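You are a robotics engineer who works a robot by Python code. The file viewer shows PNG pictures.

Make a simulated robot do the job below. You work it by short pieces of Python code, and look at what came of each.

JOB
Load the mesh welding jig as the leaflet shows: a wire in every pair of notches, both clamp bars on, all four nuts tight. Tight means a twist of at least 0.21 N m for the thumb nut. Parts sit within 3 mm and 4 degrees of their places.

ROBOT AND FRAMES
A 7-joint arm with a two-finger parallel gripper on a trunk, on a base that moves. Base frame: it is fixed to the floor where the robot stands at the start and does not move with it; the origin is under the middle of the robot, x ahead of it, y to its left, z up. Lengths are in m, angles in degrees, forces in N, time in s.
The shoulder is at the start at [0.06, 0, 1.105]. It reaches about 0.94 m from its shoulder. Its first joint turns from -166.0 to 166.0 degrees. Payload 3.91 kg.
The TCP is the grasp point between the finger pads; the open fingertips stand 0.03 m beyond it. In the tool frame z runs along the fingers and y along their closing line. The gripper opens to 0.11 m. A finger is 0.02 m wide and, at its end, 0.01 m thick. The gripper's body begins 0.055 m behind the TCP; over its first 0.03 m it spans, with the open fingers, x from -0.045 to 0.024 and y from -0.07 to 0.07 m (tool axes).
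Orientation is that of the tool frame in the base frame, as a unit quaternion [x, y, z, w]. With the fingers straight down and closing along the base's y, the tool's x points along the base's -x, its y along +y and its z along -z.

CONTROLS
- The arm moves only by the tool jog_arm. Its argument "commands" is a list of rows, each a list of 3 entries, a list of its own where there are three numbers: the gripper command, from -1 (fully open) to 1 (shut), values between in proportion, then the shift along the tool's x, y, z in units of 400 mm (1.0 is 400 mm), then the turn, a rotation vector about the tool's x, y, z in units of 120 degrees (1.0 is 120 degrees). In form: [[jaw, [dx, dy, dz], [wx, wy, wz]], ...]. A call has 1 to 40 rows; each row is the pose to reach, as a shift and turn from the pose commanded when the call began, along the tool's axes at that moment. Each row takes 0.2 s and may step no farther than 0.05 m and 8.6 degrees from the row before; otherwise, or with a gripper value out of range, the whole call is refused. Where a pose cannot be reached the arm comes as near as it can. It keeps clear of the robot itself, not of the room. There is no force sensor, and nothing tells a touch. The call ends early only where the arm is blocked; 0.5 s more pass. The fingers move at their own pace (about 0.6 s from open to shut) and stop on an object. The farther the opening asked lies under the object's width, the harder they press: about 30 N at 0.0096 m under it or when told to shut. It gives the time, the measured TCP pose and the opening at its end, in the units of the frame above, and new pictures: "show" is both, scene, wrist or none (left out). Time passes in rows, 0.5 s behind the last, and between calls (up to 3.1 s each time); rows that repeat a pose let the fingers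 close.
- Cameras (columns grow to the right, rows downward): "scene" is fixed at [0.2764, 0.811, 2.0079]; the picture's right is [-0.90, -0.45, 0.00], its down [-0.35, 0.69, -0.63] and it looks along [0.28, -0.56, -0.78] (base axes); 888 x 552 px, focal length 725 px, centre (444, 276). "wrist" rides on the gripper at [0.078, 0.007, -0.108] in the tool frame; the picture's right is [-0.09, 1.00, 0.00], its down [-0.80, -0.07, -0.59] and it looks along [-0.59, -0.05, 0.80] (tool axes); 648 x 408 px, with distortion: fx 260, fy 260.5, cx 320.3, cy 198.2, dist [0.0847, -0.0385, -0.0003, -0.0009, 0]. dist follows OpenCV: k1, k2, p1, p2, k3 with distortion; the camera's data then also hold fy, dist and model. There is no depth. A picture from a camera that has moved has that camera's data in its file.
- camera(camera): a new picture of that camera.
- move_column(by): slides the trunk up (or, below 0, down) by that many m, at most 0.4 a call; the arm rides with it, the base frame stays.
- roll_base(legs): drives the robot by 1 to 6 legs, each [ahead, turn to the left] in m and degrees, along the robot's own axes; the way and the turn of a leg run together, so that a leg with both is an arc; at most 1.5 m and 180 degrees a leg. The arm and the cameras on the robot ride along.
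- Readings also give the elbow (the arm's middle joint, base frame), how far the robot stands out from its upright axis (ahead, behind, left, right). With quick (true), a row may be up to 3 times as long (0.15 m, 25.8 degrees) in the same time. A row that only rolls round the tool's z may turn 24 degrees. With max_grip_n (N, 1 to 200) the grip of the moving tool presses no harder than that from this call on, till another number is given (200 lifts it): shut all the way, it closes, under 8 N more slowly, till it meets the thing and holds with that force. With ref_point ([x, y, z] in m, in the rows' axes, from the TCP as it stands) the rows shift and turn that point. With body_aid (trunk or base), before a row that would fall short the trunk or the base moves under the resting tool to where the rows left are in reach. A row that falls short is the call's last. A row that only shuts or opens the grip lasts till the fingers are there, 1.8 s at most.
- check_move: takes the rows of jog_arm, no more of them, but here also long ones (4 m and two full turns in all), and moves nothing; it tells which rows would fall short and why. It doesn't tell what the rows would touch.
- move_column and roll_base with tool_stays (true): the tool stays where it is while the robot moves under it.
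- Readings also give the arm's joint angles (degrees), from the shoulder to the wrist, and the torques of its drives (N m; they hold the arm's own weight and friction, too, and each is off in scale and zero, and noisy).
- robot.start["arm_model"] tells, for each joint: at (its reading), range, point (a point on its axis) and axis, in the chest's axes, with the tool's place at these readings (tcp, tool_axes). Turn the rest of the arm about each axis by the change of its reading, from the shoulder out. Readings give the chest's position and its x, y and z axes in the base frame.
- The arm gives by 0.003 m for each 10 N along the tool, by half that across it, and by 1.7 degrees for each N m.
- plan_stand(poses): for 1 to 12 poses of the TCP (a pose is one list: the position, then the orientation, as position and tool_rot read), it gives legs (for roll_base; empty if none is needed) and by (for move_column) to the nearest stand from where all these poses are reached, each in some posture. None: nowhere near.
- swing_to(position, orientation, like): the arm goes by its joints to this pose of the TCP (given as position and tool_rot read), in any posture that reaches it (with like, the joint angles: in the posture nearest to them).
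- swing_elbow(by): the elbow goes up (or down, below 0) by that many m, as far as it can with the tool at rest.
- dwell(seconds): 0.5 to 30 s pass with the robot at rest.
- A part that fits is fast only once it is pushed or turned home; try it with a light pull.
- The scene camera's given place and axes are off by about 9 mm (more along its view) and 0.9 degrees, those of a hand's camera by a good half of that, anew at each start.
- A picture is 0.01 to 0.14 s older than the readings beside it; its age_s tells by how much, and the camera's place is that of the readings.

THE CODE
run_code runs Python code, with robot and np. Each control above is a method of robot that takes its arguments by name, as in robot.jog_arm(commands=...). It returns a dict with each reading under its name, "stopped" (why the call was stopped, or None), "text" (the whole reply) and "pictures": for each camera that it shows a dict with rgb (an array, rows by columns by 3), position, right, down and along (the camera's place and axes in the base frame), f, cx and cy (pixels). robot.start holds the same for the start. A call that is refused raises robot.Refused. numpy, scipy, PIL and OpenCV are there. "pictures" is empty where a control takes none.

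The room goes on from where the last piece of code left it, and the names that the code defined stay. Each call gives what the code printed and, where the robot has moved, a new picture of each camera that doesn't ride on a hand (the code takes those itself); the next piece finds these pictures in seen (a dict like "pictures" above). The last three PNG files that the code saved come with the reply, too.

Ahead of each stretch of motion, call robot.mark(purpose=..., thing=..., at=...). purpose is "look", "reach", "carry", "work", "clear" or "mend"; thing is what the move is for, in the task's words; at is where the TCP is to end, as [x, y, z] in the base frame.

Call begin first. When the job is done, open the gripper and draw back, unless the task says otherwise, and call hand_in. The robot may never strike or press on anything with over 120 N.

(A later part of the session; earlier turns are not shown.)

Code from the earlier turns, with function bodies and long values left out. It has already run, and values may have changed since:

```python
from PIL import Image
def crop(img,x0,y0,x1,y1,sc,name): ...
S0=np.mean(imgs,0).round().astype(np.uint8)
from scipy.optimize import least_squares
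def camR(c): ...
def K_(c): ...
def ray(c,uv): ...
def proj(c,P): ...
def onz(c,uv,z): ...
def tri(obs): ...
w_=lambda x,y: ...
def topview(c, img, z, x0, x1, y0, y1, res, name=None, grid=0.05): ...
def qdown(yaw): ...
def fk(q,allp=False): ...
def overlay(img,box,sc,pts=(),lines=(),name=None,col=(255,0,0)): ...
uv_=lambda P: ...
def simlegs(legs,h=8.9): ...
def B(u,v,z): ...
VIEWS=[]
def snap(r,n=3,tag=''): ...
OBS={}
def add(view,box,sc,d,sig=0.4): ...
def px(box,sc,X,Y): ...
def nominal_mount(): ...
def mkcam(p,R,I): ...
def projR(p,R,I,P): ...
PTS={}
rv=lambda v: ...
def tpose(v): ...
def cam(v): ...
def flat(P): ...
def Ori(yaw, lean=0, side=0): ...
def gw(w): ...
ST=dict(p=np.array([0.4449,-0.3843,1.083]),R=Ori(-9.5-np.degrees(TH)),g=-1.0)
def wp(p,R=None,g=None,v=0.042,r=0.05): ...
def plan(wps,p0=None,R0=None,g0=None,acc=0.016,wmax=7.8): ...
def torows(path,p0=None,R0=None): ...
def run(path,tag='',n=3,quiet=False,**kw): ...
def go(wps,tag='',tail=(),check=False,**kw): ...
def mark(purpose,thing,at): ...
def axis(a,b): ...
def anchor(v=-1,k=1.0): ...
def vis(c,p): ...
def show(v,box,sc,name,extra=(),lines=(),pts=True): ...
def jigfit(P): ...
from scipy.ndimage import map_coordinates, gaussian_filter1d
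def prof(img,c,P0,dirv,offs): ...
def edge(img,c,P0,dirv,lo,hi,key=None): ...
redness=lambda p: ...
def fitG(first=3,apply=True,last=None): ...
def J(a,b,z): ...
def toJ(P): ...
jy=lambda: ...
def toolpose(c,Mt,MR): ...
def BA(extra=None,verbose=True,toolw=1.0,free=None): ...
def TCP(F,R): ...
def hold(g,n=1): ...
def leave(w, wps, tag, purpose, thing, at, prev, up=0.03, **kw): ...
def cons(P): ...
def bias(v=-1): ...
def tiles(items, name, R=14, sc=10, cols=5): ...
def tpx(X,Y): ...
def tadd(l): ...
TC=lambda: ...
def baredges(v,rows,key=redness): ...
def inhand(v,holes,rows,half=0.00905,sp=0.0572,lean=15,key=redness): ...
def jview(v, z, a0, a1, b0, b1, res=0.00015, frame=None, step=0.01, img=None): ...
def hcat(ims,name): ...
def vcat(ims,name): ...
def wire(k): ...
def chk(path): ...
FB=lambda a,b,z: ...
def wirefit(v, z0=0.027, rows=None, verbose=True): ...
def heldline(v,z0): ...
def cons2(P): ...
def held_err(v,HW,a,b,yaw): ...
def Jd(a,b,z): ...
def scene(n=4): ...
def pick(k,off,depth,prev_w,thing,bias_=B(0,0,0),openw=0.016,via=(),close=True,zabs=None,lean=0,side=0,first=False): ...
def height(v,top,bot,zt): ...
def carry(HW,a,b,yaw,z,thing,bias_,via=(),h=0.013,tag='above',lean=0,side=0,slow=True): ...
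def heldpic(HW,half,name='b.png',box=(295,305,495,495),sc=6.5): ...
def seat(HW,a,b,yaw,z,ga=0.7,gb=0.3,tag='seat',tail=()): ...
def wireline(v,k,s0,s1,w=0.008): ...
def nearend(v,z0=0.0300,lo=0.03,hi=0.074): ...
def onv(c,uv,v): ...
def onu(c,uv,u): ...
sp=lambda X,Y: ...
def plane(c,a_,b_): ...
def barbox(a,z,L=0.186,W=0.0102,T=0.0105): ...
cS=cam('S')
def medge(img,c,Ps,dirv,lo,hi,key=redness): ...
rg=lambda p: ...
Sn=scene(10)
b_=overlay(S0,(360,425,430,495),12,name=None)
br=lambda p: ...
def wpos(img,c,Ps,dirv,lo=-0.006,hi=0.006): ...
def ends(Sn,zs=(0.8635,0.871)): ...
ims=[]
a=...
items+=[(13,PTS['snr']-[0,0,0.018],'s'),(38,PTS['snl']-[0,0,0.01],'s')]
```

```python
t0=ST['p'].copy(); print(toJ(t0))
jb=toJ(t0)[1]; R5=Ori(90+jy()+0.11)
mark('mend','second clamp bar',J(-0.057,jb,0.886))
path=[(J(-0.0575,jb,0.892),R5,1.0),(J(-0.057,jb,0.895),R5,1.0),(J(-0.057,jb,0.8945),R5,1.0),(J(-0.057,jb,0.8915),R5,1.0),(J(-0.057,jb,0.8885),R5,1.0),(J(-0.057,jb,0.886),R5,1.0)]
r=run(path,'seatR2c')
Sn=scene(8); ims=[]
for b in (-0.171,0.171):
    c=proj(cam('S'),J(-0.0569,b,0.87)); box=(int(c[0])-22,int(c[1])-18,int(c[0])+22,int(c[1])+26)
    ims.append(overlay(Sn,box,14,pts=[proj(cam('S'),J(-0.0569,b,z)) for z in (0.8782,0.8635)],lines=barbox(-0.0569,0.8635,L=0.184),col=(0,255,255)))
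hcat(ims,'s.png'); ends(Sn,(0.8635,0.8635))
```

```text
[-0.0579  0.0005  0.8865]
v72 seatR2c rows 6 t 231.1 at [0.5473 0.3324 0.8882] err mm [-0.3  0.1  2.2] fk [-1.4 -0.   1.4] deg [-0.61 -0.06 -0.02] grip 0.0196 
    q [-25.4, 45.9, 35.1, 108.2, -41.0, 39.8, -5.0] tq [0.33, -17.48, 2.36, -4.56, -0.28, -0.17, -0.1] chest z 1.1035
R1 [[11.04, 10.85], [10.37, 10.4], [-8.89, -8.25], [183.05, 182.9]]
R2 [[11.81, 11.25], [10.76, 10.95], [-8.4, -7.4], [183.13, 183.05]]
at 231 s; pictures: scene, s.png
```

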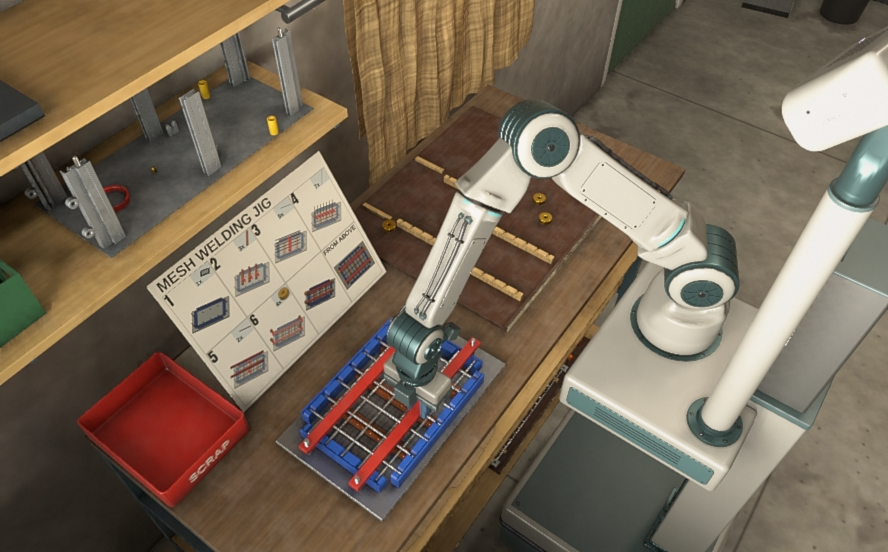

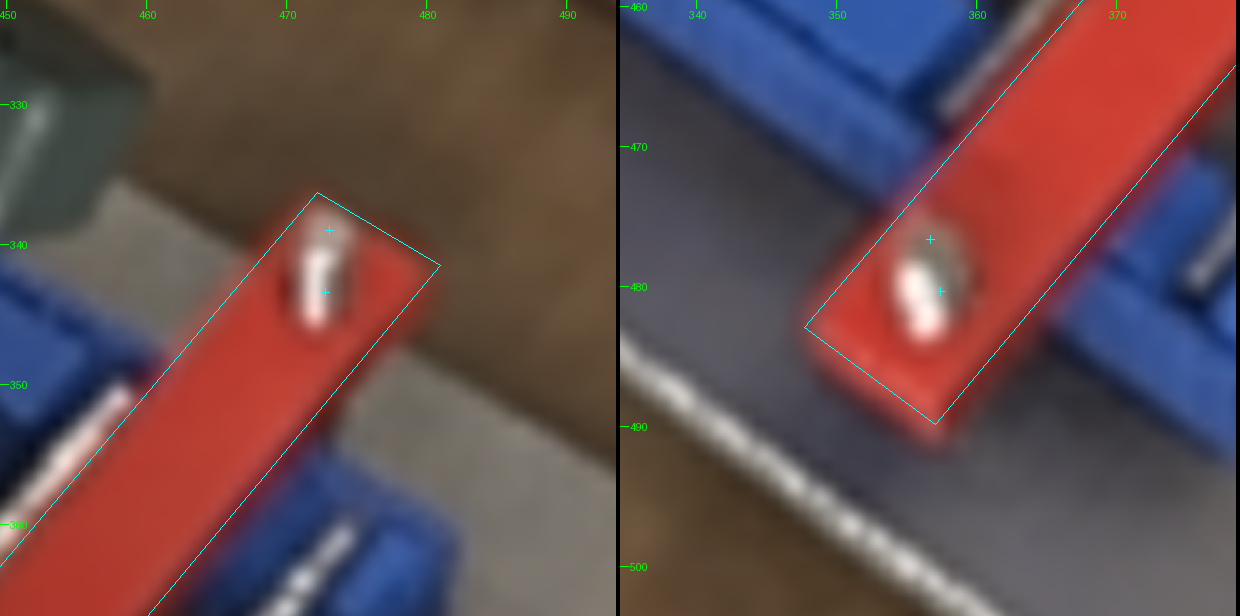

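```python
nD=onz(cS,OBS[('S','nD')][0],0.8427); print(uv_(nD))
items=[]
for P,k in ((PTS['nA'],'nA'),(PTS['nB'],'nB'),(PTS['nC'],'nC'),(nD,'nD')):
    l=[]
    for v in range(1,len(VIEWS)):
        c=cam(v)
        if vis(c,P):
            uv=proj(c,P)
            if 15<uv[0]<633 and 15<uv[1]<245:
                d=P-c['position']; l.append((round(np.linalg.norm(d),3),v,round(np.degrees(np.arccos(-d[2]/np.linalg.norm(d))))))
    l.sort(); print(k,[(float(a),b,c) for a,b,c in l[:9]]); items+=[(v,P,k) for _,v,_ in l[:3]]+[(v,P,k) for _,v,_ in sorted(l[:12],key=lambda x:-x[2])[:1]]
tiles(items,'t.png',R=45,sc=4,cols=4)
overlay(Sn,(355,195,425,255),14,name='s.png',pts=[proj(cS,nD)])
overlay(Sn,(240,270,340,360),11,name='l.png')
```

```text
[ 0.8861 -0.0076  0.8427]
nA [(0.171, 47, 47), (0.171, 48, 47), (0.211, 43, 56), (0.211, 44, 57), (0.381, 1, 27)]
nB [(0.172, 3, 46), (0.213, 2, 36), (0.414, 1, 35)]
nC [(0.163, 43, 45), (0.163, 44, 45), (0.397, 1, 31)]
nD []
at 231 s; pictures: t.png, s.png, l.png
```

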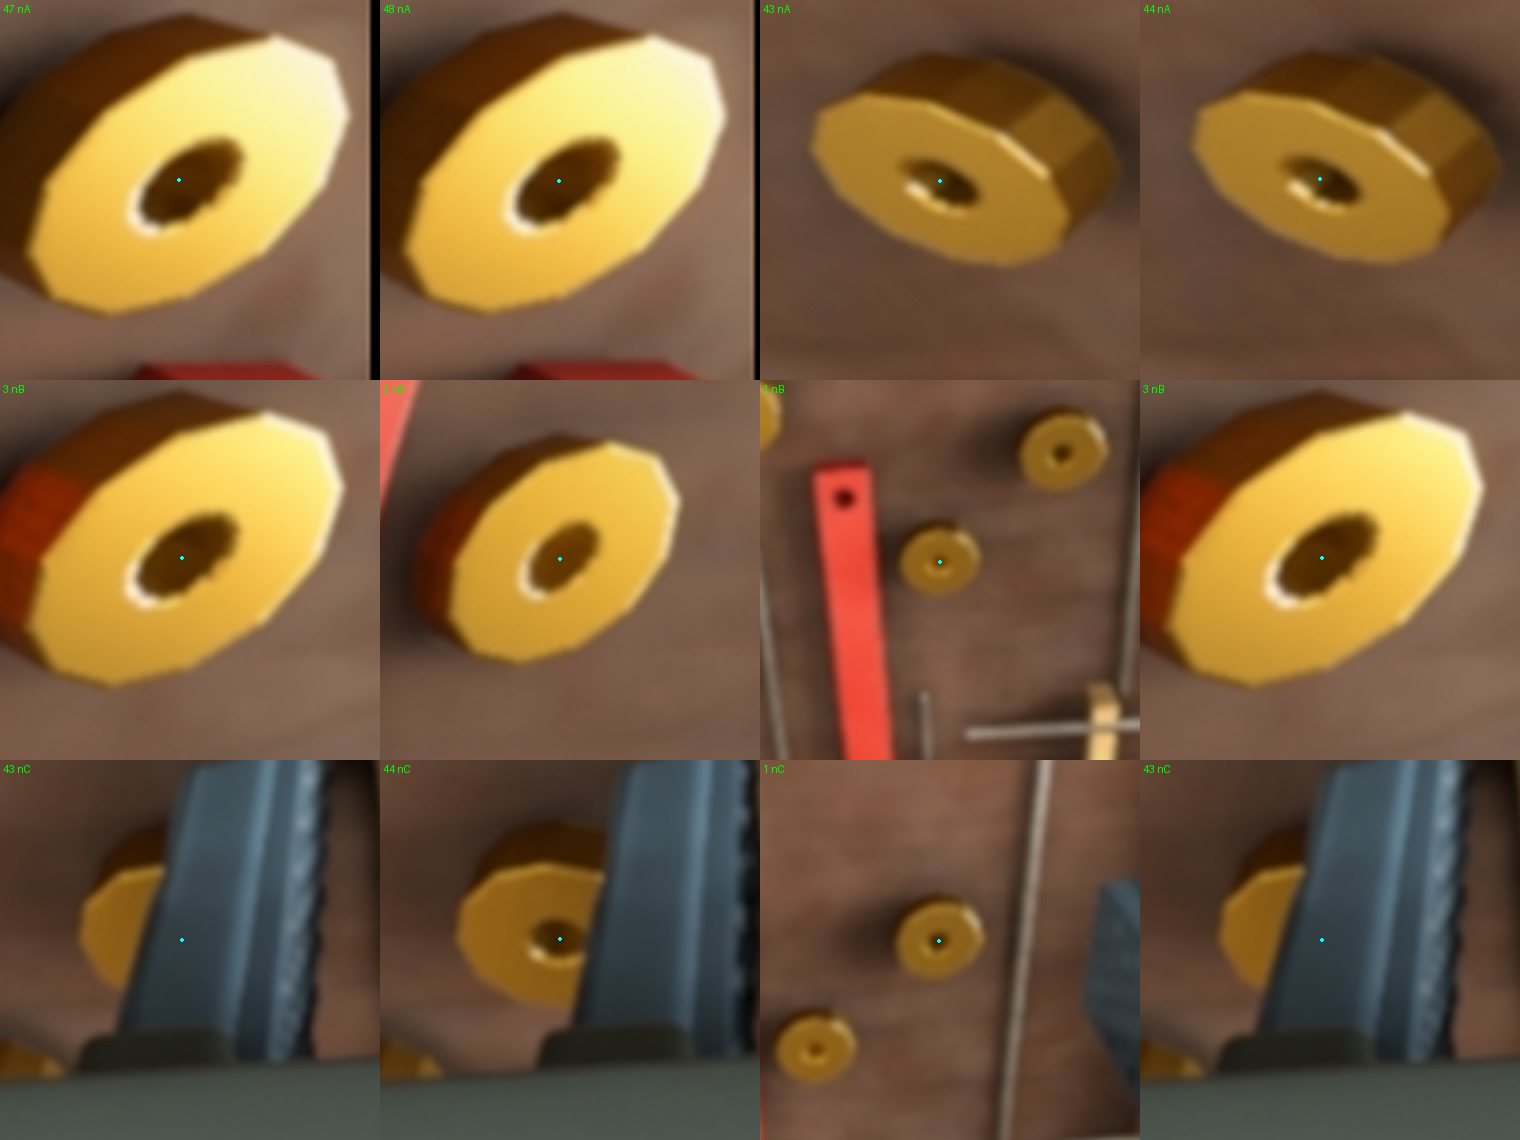

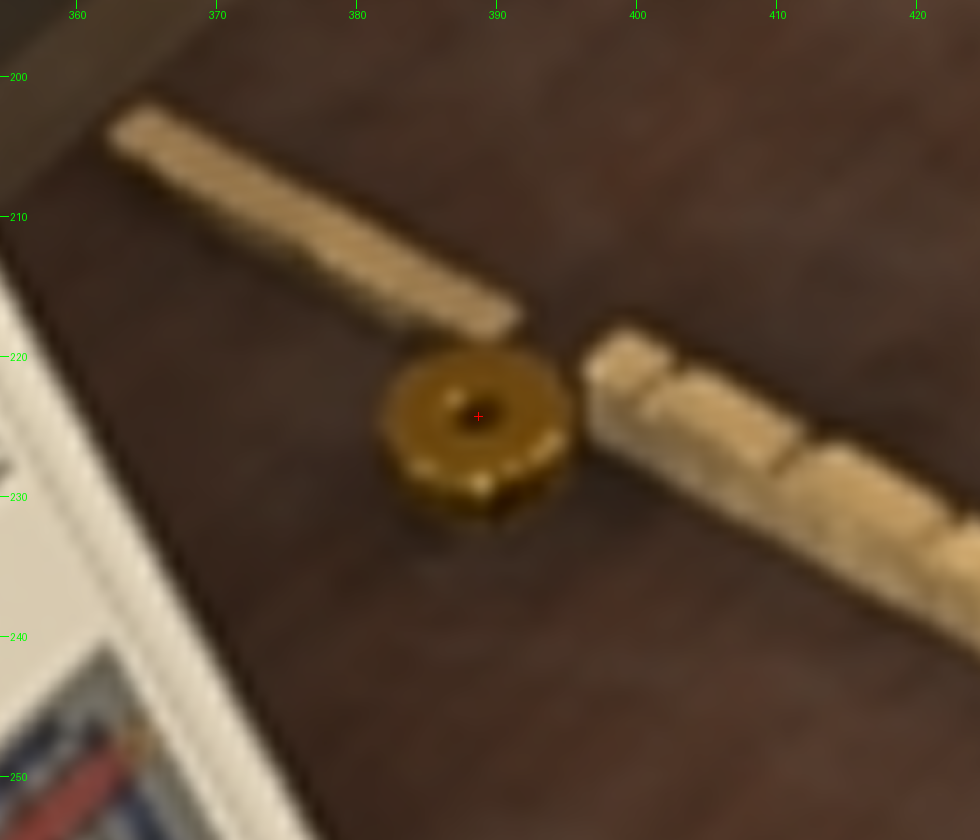

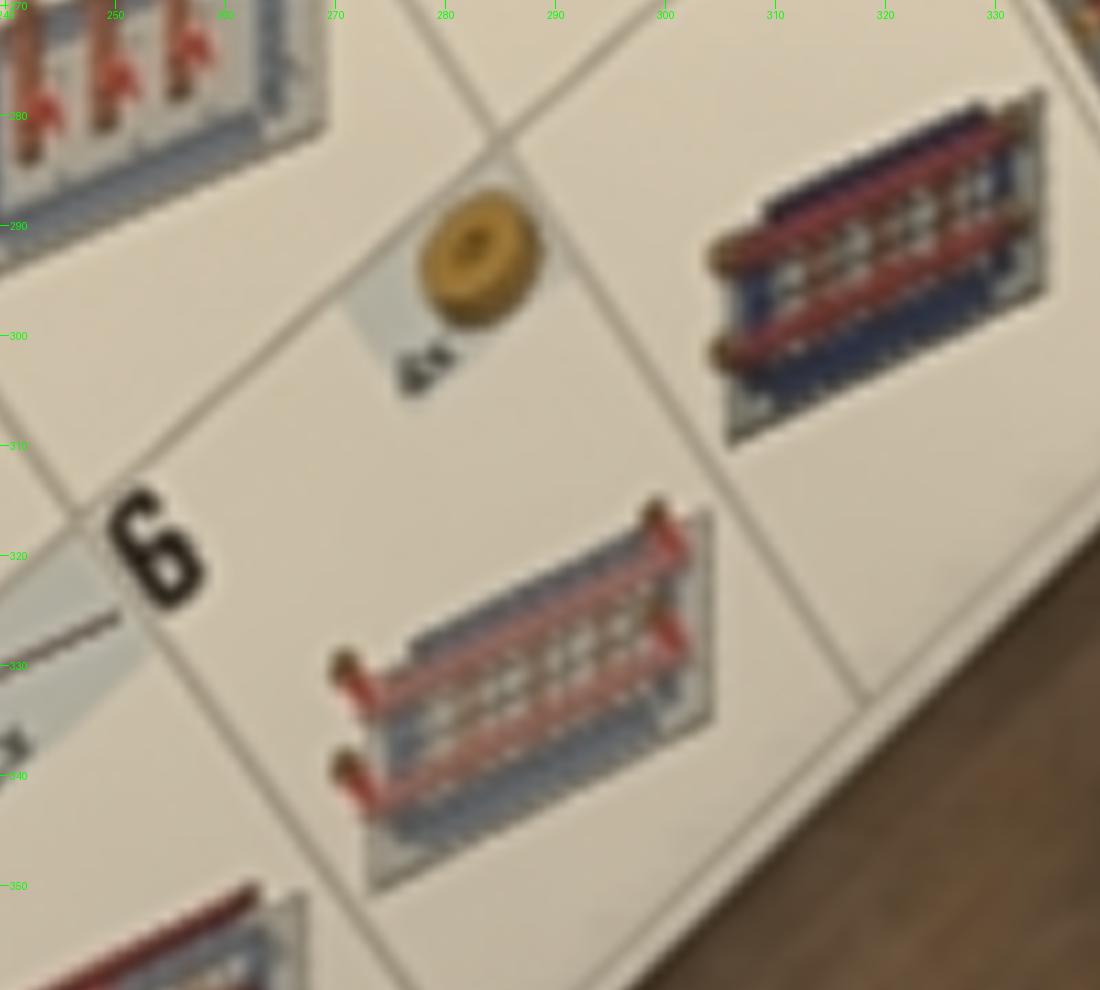

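```python
def nutpoly(C,Rr,ph,z=None,frameR=None):
    ang=np.radians(ph+15+30*np.arange(13))   # ph = heading of a flat's normal (bench)
    return np.array([C+B(Rr*np.cos(t),Rr*np.sin(t),0 if z is None else z-C[2]) for t in ang])
def nutfit(v,C,r0=0.012,r1=0.021,c=None,img=None,Bf=None,mask=None,key=None):
    c=cam(v) if c is None else c; img=VIEWS[v]['rgb'] if img is None else img; Bf=Bf or B
    ths=np.radians(np.arange(0,360,2.)); offs=np.arange(r0,r1,0.00005); rr=[];gs=[]
    for t in ths:
        pr=prof(img,c,C,Bf(np.cos(t),np.sin(t),0),offs); k=pr[:,0]+pr[:,1]-0.7*pr[:,2] if key is None else key(pr)
        g=-gaussian_filter1d(k,4,order=1); i=np.argmax(g); rr.append(offs[i]); gs.append(g[i])
    rr=np.array(rr); gs=np.array(gs); ok=gs>0.25*np.median(gs)
    if mask is not None: ok&=mask(np.degrees(ths))
    X=rr*np.cos(ths); Y=rr*np.sin(ths)
    def res(x):
        dx=X[ok]*1e3-x[0]; dy=Y[ok]*1e3-x[1]; a=(np.degrees(np.arctan2(dy,dx))-x[3]+15)%30-15
        return np.hypot(dx,dy)*np.cos(np.radians(a))-x[2]
    best=min((least_squares(res,[0,0,16,p0],loss='cauchy',f_scale=0.15) for p0 in range(0,30,5)),key=lambda s:s.cost)
    return best.x,np.median(np.abs(best.fun))
ims=[]
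for v,k in ((47,'nA'),(43,'nA'),(3,'nB'),(2,'nB'),(44,'nC'),(1,'nC'),(1,'nA'),(1,'nB')):
    x,e=nutfit(v,PTS[k]); print(v,k,np.round(x,2),round(e,3))
    if v!=1:
        C=PTS[k]+B(x[0]*1e-3,x[1]*1e-3,0); Rr=x[2]*1e-3/np.cos(np.radians(15)); c=cam(v); ce=proj(c,C)
        ims.append(overlay(VIEWS[v]['rgb'],(int(ce[0])-60,int(ce[1])-55,int(ce[0])+60,int(ce[1])+45),4,lines=[proj(c,nutpoly(C,Rr,x[3],z)) for z in (0.8427,0.8264)],col=(0,255,255)))
hcat(ims[:3],'s.png'); hcat(ims[3:],'t.png')
```

```text
47 nA [ 0.44  1.39 14.47 15.17] 0.128
43 nA [ 0.5  -0.07 14.78 15.59] 0.183
3 nB [-0.03  0.4  14.34 14.94] 0.098
2 nB [-0.02  0.15 14.44 14.99] 0.153
44 nC [ 0.17 -0.3  14.86  9.34] 0.063
1 nC [-0.24 -0.09 15.22 10.35] 0.196
1 nA [ 0.28 -0.16 14.94 15.37] 0.129
1 nB [-0.24 -0.21 15.23  7.55] 0.147
at 231 s; pictures: s.png, t.png
```

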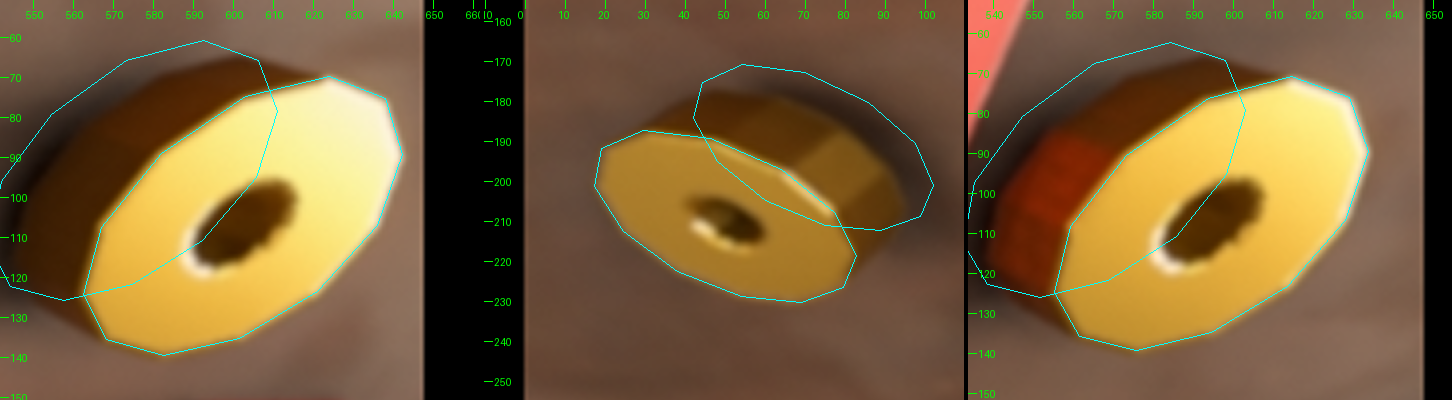

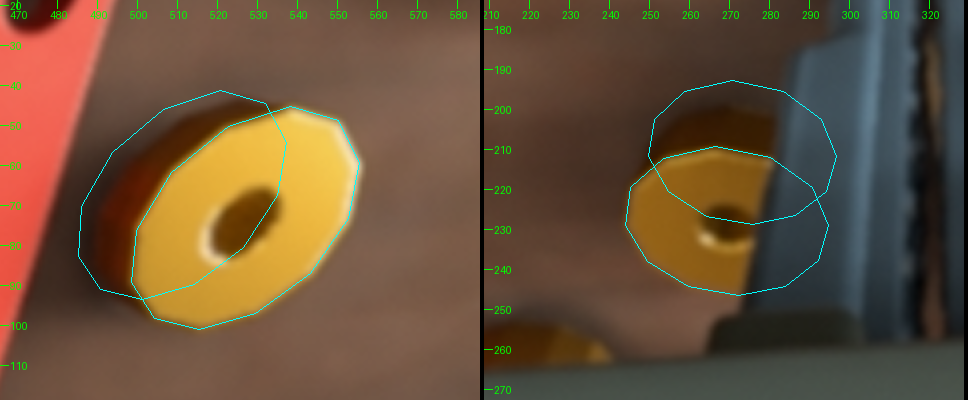

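```python
p0=ST['p'].copy()
NZ=0.8618
gC=PTS['nC'].copy(); gC[2]=NZ; RC=Ori(129.6)
pre=[(p0+[0,0,0.002],ST['R'],gw(0.034)),(p0+[0,0,0.002],ST['R'],gw(0.034))]
wps=[wp(p0+[0,0,0.02],g=gw(0.034),v=0.014,r=0.005),wp(p0+B(0.003,-0.02,0.075),g=gw(0.046),r=0.04),wp(gC+B(-0.003,0.03,0.085),RC,r=0.06),wp(gC+[0,0,0.022],RC,r=0.01),wp(gC,RC,v=0.012)]
path=pre+plan(wps,p0=p0+[0,0,0.002],g0=gw(0.034))
print(len(path),chk(path))
mark('clear','second clamp bar',p0+[0,0,0.02])
robot.mark(purpose='reach',thing='first thumb nut',at=[float(x) for x in gC])
r=run(path,'atNutC')
vi=len(VIEWS)-1; tc=TC()
Image.fromarray(VIEWS[vi]['rgb']).resize((1296,816),Image.LANCZOS).save('w.png')
```

```text
24 True
v73 atNutC rows 24 t 236.5 at [ 0.6152 -0.2338  0.8614] err mm [ 0.7 -0.3 -0.4] fk [-0.8 -1.1 -1.1] deg [ 0.03  0.07 -0.18] grip 0.0454 
    q [58.9, 45.9, 40.0, 122.4, -57.6, 33.2, -105.8] tq [0.14, -15.53, 2.52, -2.93, -0.22, -0.01, -0.07] chest z 1.104
at 236 s; pictures: scene, w.png
```

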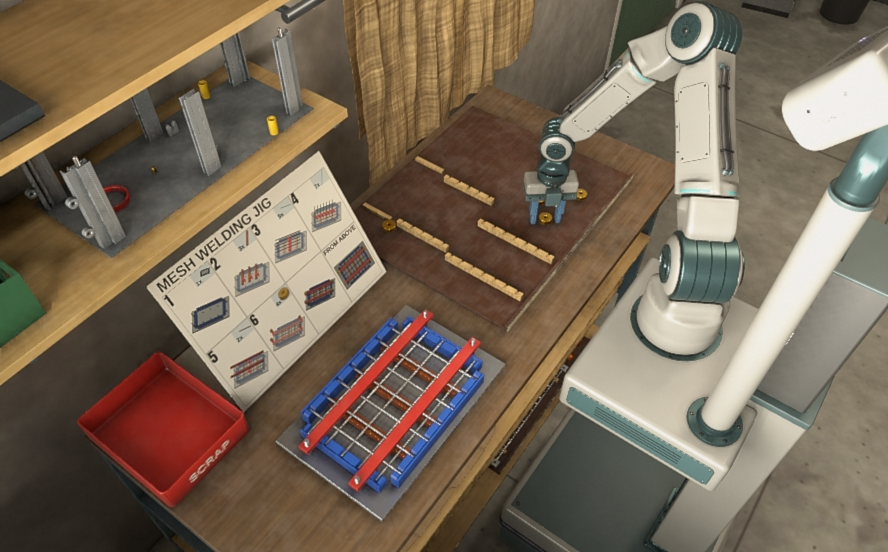

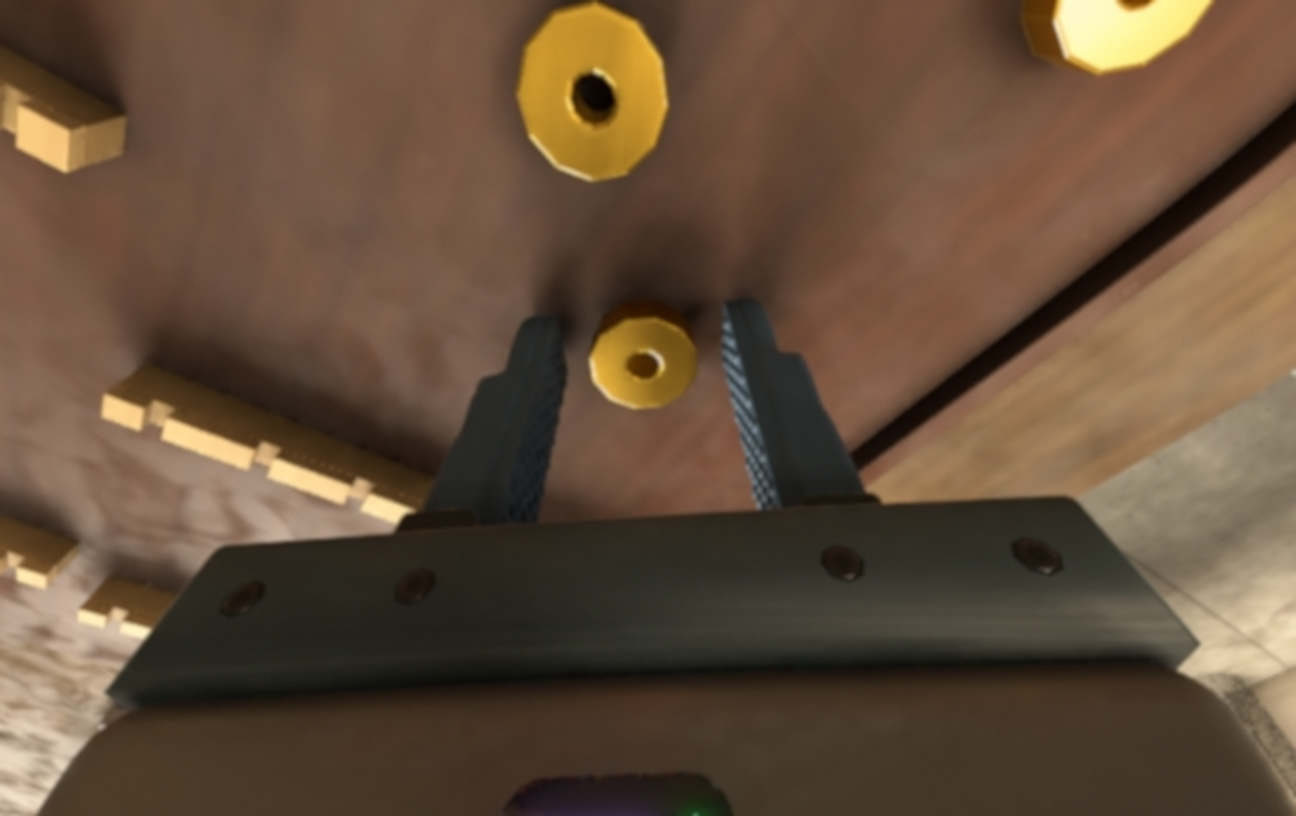

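```python
Tf=lambda x,y,z:np.array([x,y,z],float)
def nutT(v,z,x0=0,y0=0,mask=None,name=None):
    C=np.array([x0,y0,z]); x,e=nutfit(v,C,r0=0.0115,r1=0.018,c=TC(),Bf=Tf,mask=mask)
    C2=C+[x[0]*1e-3,x[1]*1e-3,0]
    if name:
        Rr=x[2]*1e-3/np.cos(np.radians(15)); ang=np.radians(x[3]+15+30*np.arange(13))
        poly=np.array([C2+[Rr*np.cos(t),Rr*np.sin(t),0] for t in ang]); ce=proj(TC(),C2)
        overlay(VIEWS[v]['rgb'],(int(ce[0])-55,int(ce[1])-55,int(ce[0])+55,int(ce[1])+35),9,lines=[proj(TC(),poly)],pts=[ce],col=(0,255,255),name=name)
    return np.round([C2[0]*1e3,C2[1]*1e3,x[2],(x[3]+15)%30-15,e],2)
for z in (0.0177,0.0187,0.0197): print(z,nutT(vi,z,name='s.png'))
print(nutfit(vi,PTS['nB']),nutfit(vi,PTS['nC']))
```

```text
0.0177 [-1.48 -0.06 14.52  0.54  0.12]
0.0187 [-2.14 -0.11 14.65  0.92  0.13]
0.0197 [-2.71 -0.23 14.7   0.45  0.17]
(array([-0.591 ,  1.6075, 14.411 , 14.2212]), np.float64(0.1101074792914929)) (array([-0.5914,  1.4726, 14.6545,  8.7792]), np.float64(0.1458494065952909))
at 236 s; pictures: s.png
```

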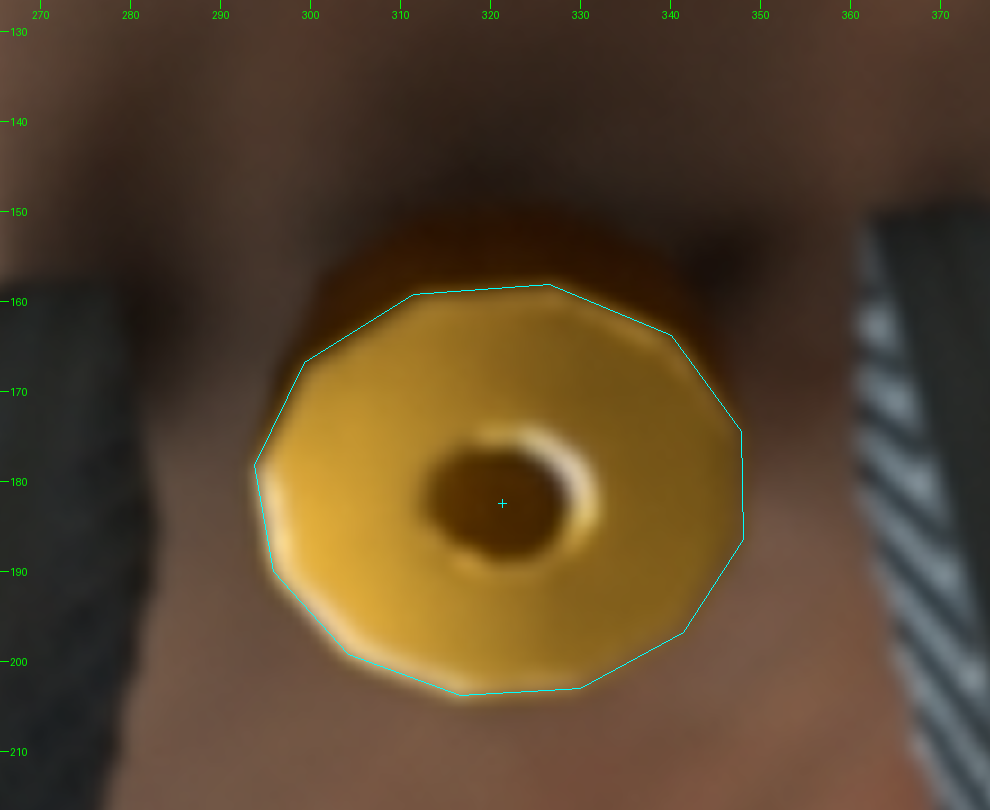

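```python
p1=ST['p']+ST['R']@np.array([-0.002,-0.0001,0])
mark('reach','first thumb nut',p1)
r=run([(p1,ST['R'],gw(0.038)),(p1,ST['R'],1.0)],'closeNutC')
vi=len(VIEWS)-1
m=lambda th:(np.abs((th-90+180)%360-180)>22)&(np.abs((th-270+180)%360-180)>22)
for z in (0.018,0.019,0.020): print(z,nutT(vi,z,mask=m,name='s.png'))
```

```text
v74 closeNutC rows 2 t 237.1 at [ 0.6142 -0.2324  0.861 ] err mm [ 0.8 -0.5 -0.8] fk [-0.8 -1.4 -1.5] deg [ 0.03  0.13 -0.16] grip 0.0282 
    q [58.8, 45.8, 39.9, 122.7, -57.7, 33.0, -105.5] tq [0.97, -15.13, 3.27, -3.18, -0.11, 0.08, -0.19] chest z 1.104
0.018 [-0.65 -0.51 14.73  0.91  0.17]
0.019 [-1.3  -0.57 14.85  1.11  0.15]
0.02 [-1.96 -0.61 14.98  1.08  0.14]
at 237 s; pictures: scene, s.png
```

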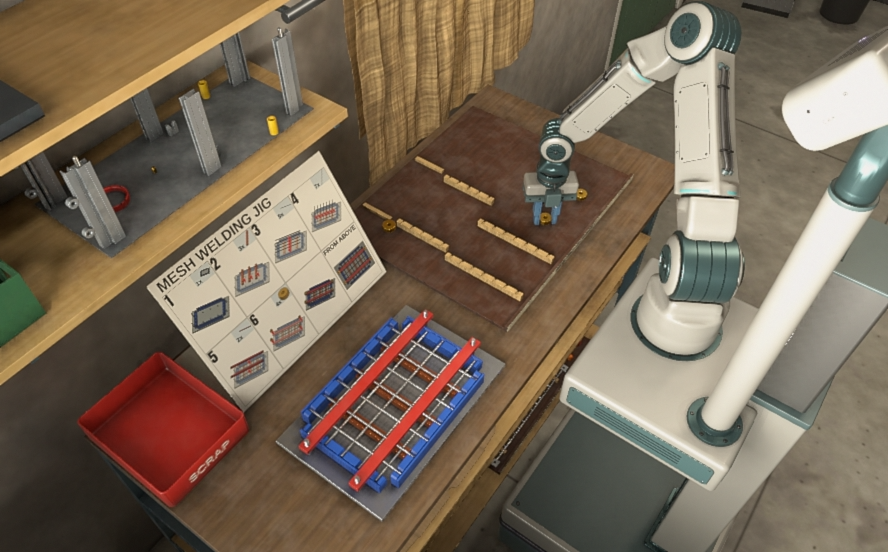

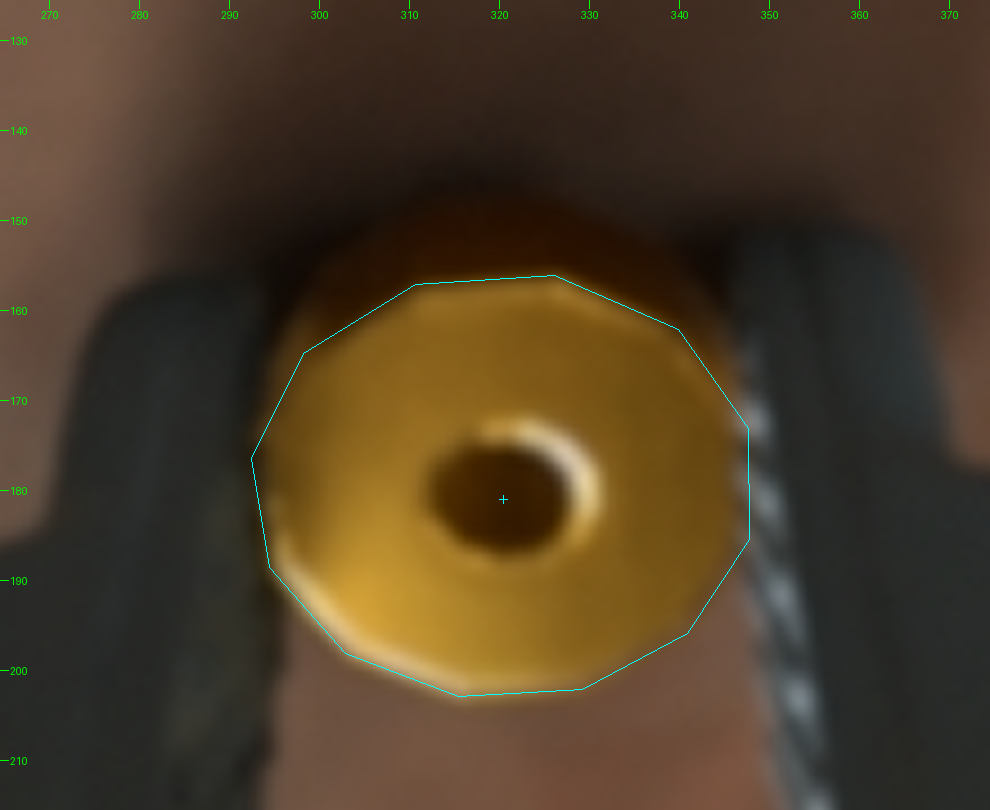

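```python
HN=np.array([-0.0005,-0.0003,0.0342])   # nut bottom centre in the tool
g=ST['p'].copy(); YW=232.; Rn=Ori(YW)
sP=J(-0.0569,-0.171,0.8782)
t=sP+[0,0,0.031]-Rn@HN
wps=[wp(g+[0,0,0.012],v=0.010,r=0.005),wp(g+B(0,0.01,0.085),r=0.05),wp(t+[0,0,0.022]+B(0.002,-0.02,0),Rn,r=0.04),wp(t,Rn,v=0.014)]
path=plan(wps); print(len(path),chk(path))
mark('carry','first thumb nut',t-[0,0,0.034])
r=run(path,'overSnr'); print([l for l in r['text'].split('\n') if 'allow' in l])
vi=len(VIEWS)-1; p,R=tpose(vi); sT=R.T@(sP-p); print(sT)
ce=proj(tc,HN); overlay(VIEWS[vi]['rgb'],(260,90,380,210),8,pts=[proj(tc,sT),proj(tc,[HN[0],HN[1],sT[2]])],col=(0,255,255),name='s.png')
```

```text
22 True
v75 overSnr rows 22 t 242.0 at [0.5476 0.1616 0.944 ] err mm [0.2 0.6 0.6] fk [-1.5 -0.3 -0.3] deg [0.03 0.01 0.05] grip 0.0282 
    q [20.8, 45.4, 69.5, 131.0, -61.2, 49.5, -141.8] tq [-0.04, -11.35, 4.29, -3.26, -0.25, 0.03, -0.05] chest z 1.1039
["joints allow a turn about the tool's z of: [360.0, -40.0]"]
[-0.0011 -0.0001  0.0658]
at 242 s; pictures: scene, s.png
```

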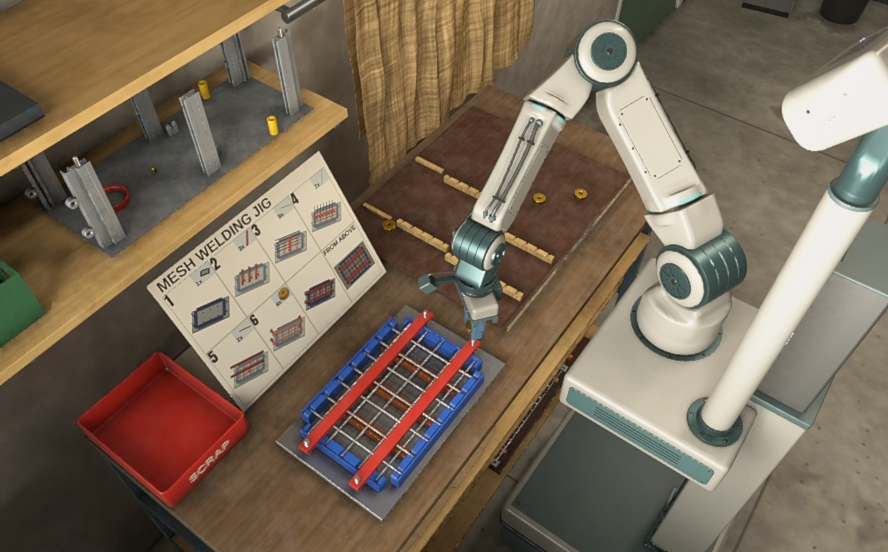

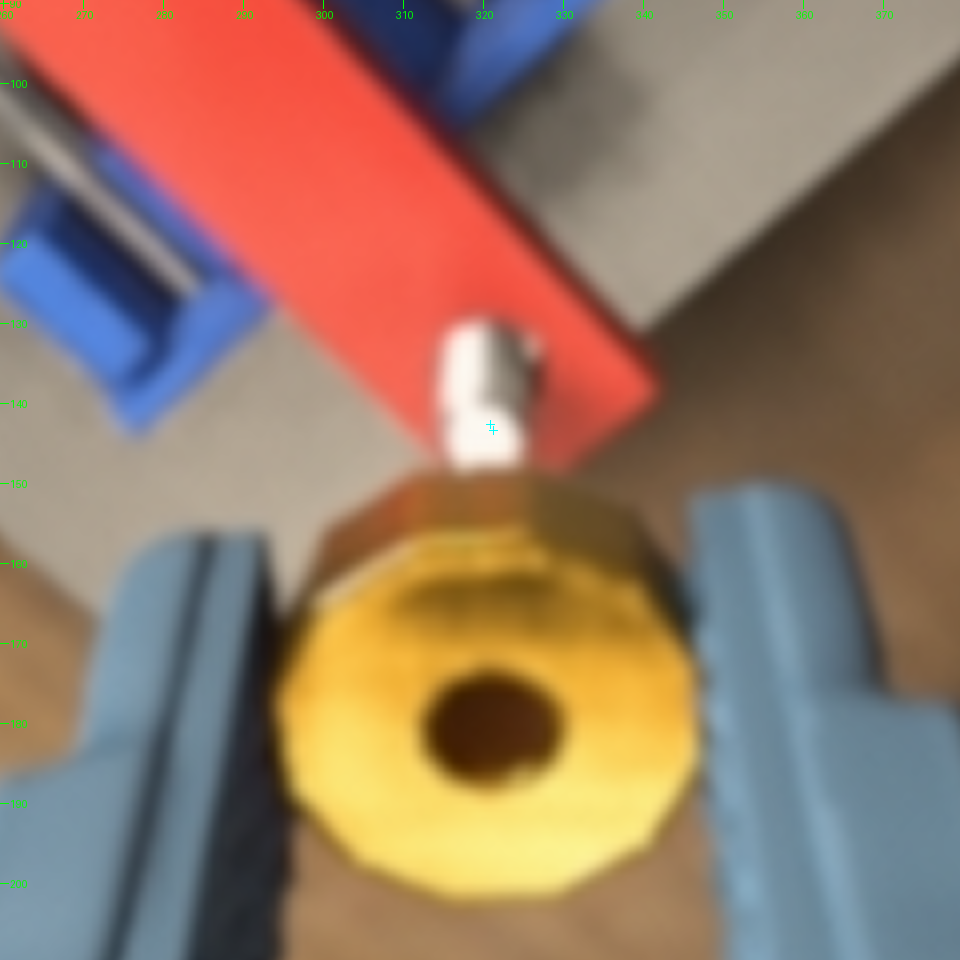

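```python
def studov(v,sT,name='s.png',box=(295,118,345,160),sc=20):
    circ=lambda r_,dz:proj(tc,np.array([sT+[r_*np.cos(t),r_*np.sin(t),dz] for t in np.linspace(0,2*np.pi,40)]))
    return overlay(VIEWS[v]['rgb'],box,sc,pts=[proj(tc,sT)],lines=[circ(0.003,0),circ(0.004,0.0012),circ(0.004,0.0147)],col=(0,200,255),name=name)
s1=onz(tc,[320.1,144.2],0.0658); print(s1)
studov(vi,s1)
print(nutT(vi,0.0178,mask=m))
# cross-check with the plate corner and the bar's edges
p,R=tpose(vi); ims=[jview(vi,0.8635,-0.09,-0.02,-0.2,-0.12,res=0.0001),jview(vi,0.8297,-0.14,-0.07,-0.21,-0.13,res=0.0001)]; hcat(ims,'t.png')
```

```text
[-0.0016 -0.0009  0.0658]
[-0.32 -0.27 14.    1.06  0.09]
at 242 s; pictures: s.png, t.png
```

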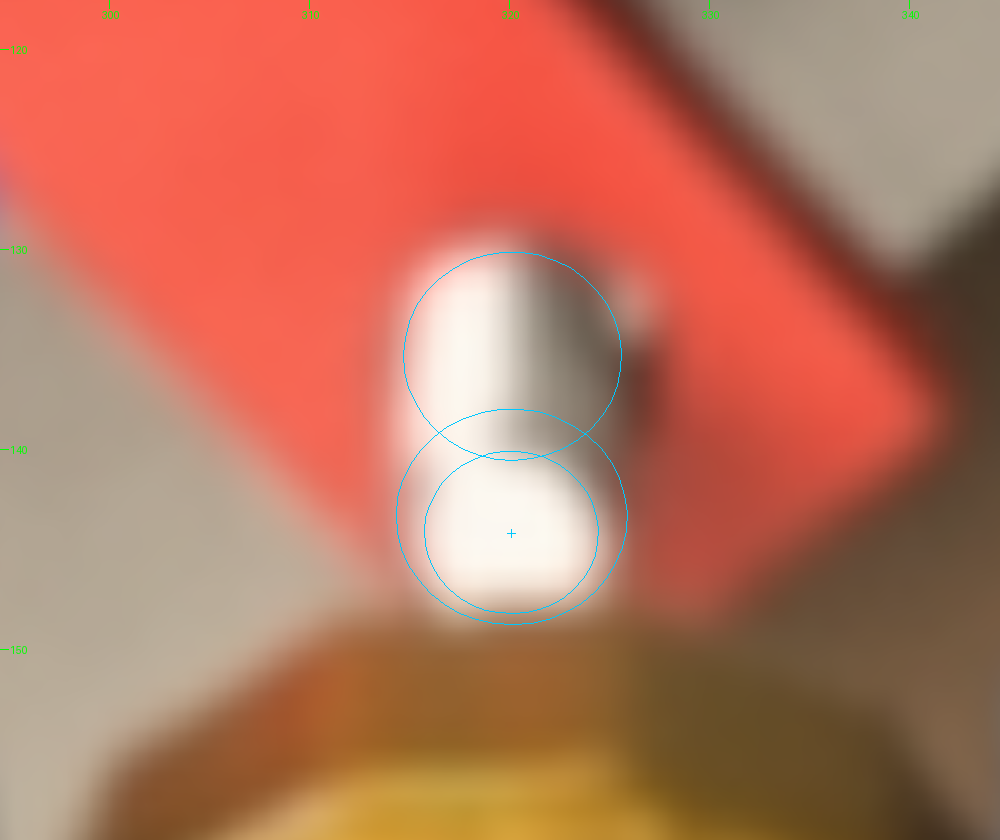

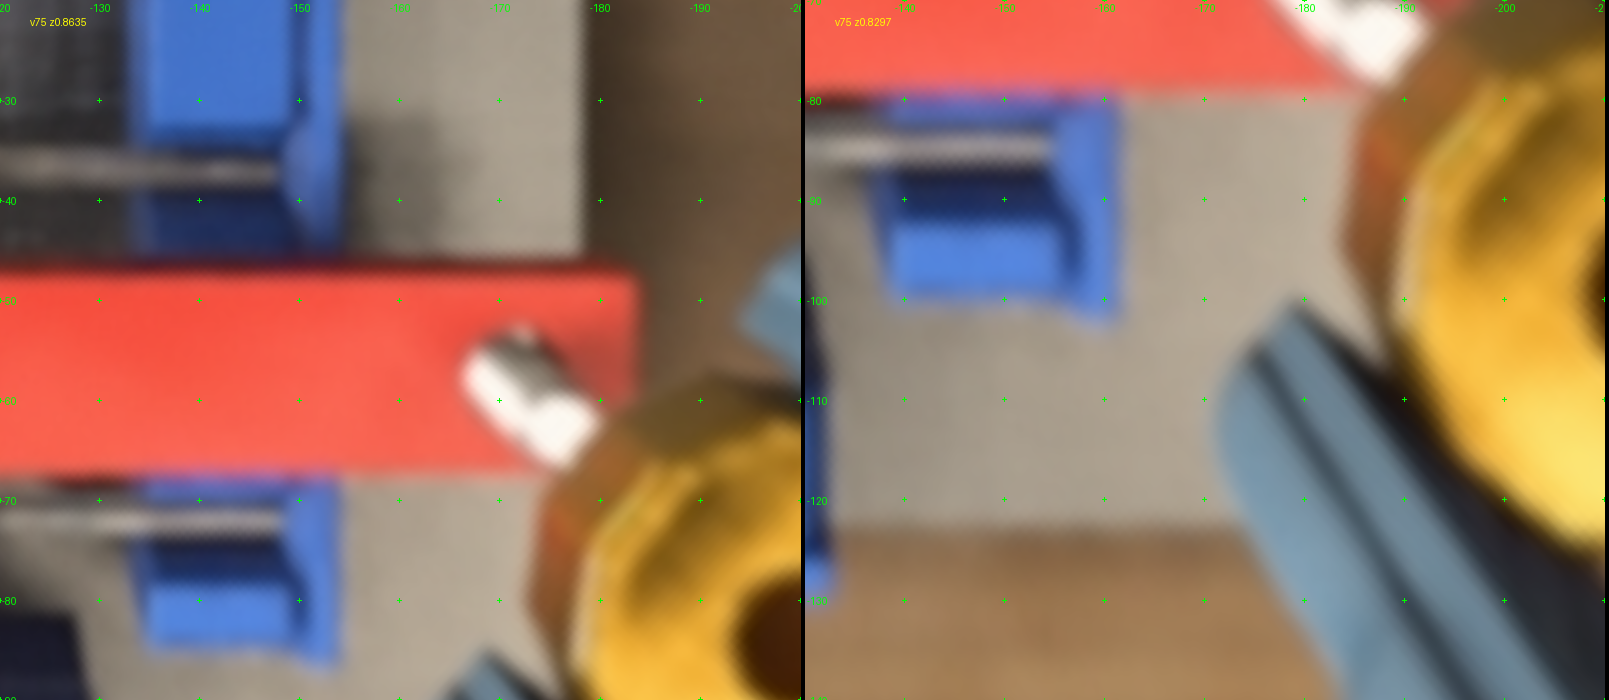

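```python
HN=np.array([-0.0004,-0.0003,0.0342])
AXP=ST['p']+ST['R']@np.array([-0.0015,-0.0009,0]); print(toJ(AXP))
def onax(yaw,z,off=None):
    R=Ori(yaw); o=HN if off is None else off
    p=AXP-R@np.array([o[0],o[1],0]); p[2]=z; return p,R
YW=252.
pa,Ra=onax(YW,0.918); pb,_=onax(YW,0.9088)
mark('carry','first thumb nut',pb)
r=go([wp(pa,Ra,v=0.014,r=0.002),wp(pb,Ra,v=0.004)],'onSnr')
print([l for l in r['text'].split('\n') if 'allow' in l])
vi=len(VIEWS)-1
print(nutT(vi,0.0178,mask=m))
def sview(P,name='t.png',n=4,w=30,sc=14,pts=()):
    Sn=scene(n); c=proj(cS,P); return overlay(Sn,(int(c[0])-w,int(c[1])-w,int(c[0])+w,int(c[1])+w),sc,pts=[proj(cS,q) for q in pts],col=(0,255,255),name=name)
sview(sP)
overlay(VIEWS[vi]['rgb'],(260,100,380,220),8,name='s.png')
```

```text
[-0.058  -0.1714  0.9434]
v76 onSnr rows 11 t 244.4 at [0.5454 0.1614 0.909 ] err mm [-0.8  0.7  0.2] fk [-0.4 -0.2 -0.5] deg [0.01 0.24 0.01] grip 0.0282 
    q [18.7, 50.9, 66.4, 131.7, -69.4, 49.3, -155.9] tq [0.38, -13.04, 4.47, -2.22, -0.2, 0.15, -0.08] chest z 1.1035
["joints allow a turn about the tool's z of: [360.0, -20.0]"]
[ 0.12 -0.29 14.38  0.99  0.16]
at 244 s; pictures: scene, t.png, s.png
```

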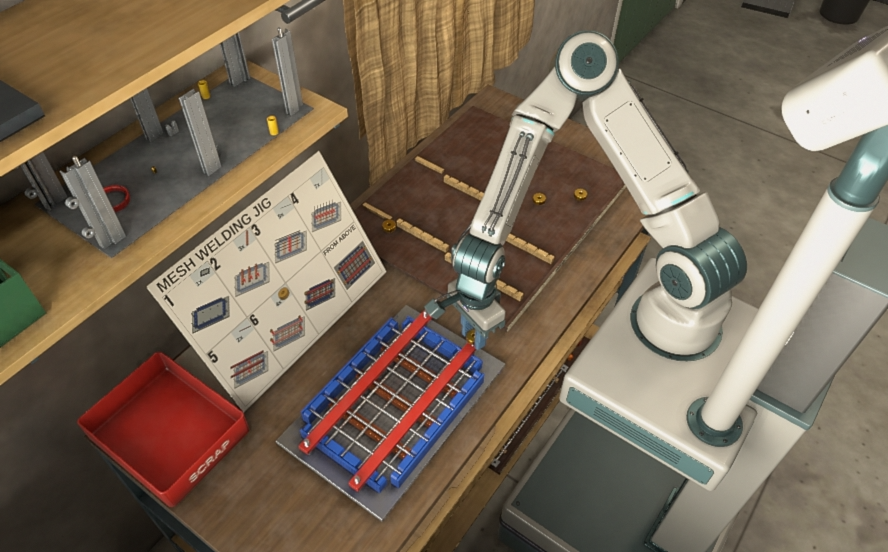

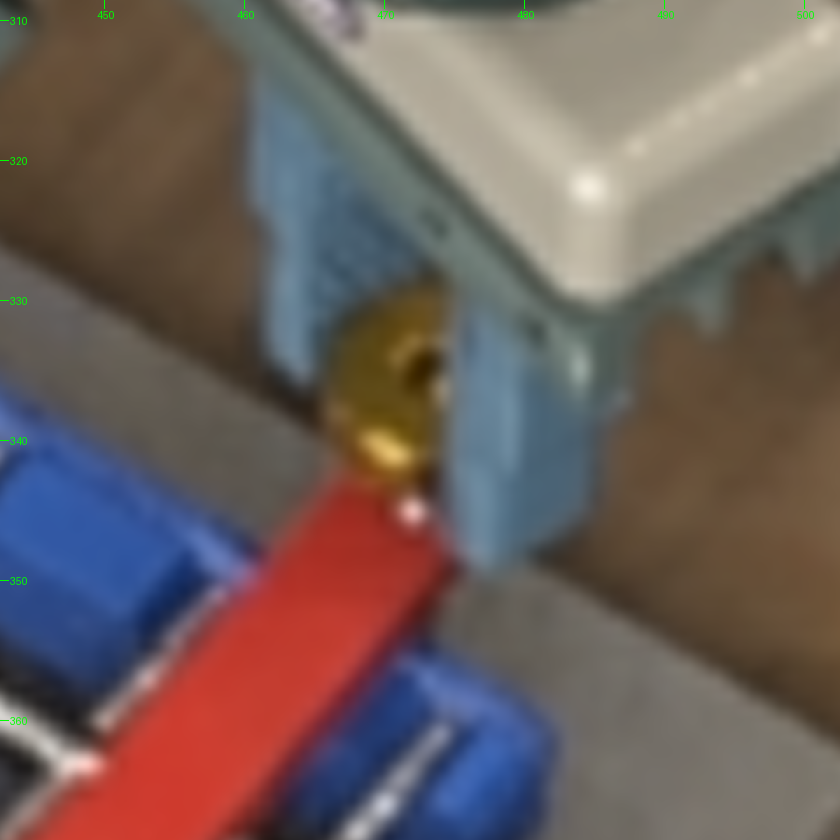

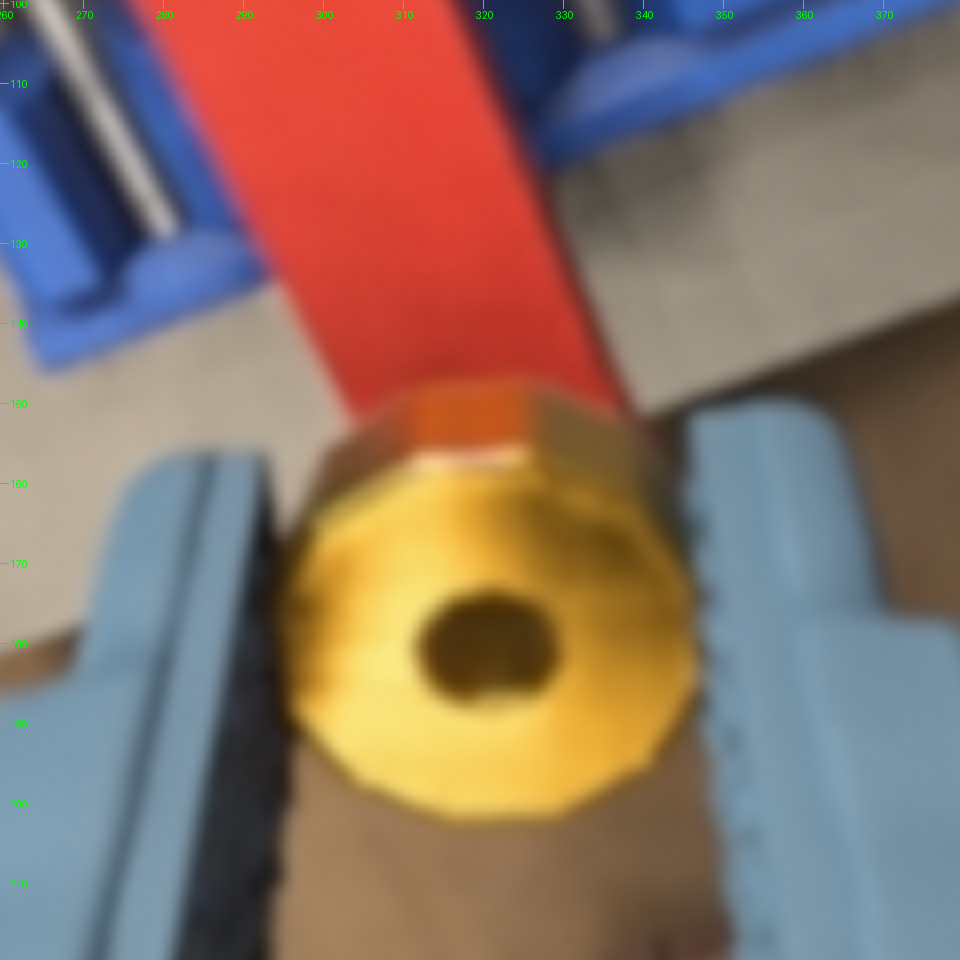

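```python
pb,Ra=onax(YW,0.9045)
mark('carry','first thumb nut',pb)
r=run([(onax(YW,0.9066)[0],Ra,1.0),(pb,Ra,1.0)],'onSnr2')
vi=len(VIEWS)-1
print(nutT(vi,0.0178,mask=m))
overlay(VIEWS[vi]['rgb'],(260,100,380,220),8,name='s.png')
```

```text
v77 onSnr2 rows 2 t 245.1 at [0.5459 0.1604 0.9051] err mm [-0.3 -0.4  0.6] fk [-0.4 -0.6 -0.9] deg [-0.04  0.24  0.04] grip 0.0282 
    q [18.2, 51.3, 65.6, 131.7, -70.2, 49.0, -155.4] tq [0.4, -13.14, 4.82, -2.78, -0.22, 0.18, -0.09] chest z 1.1035
[ 0.14 -0.31 14.36  0.76  0.14]
at 245 s; pictures: scene, s.png
```

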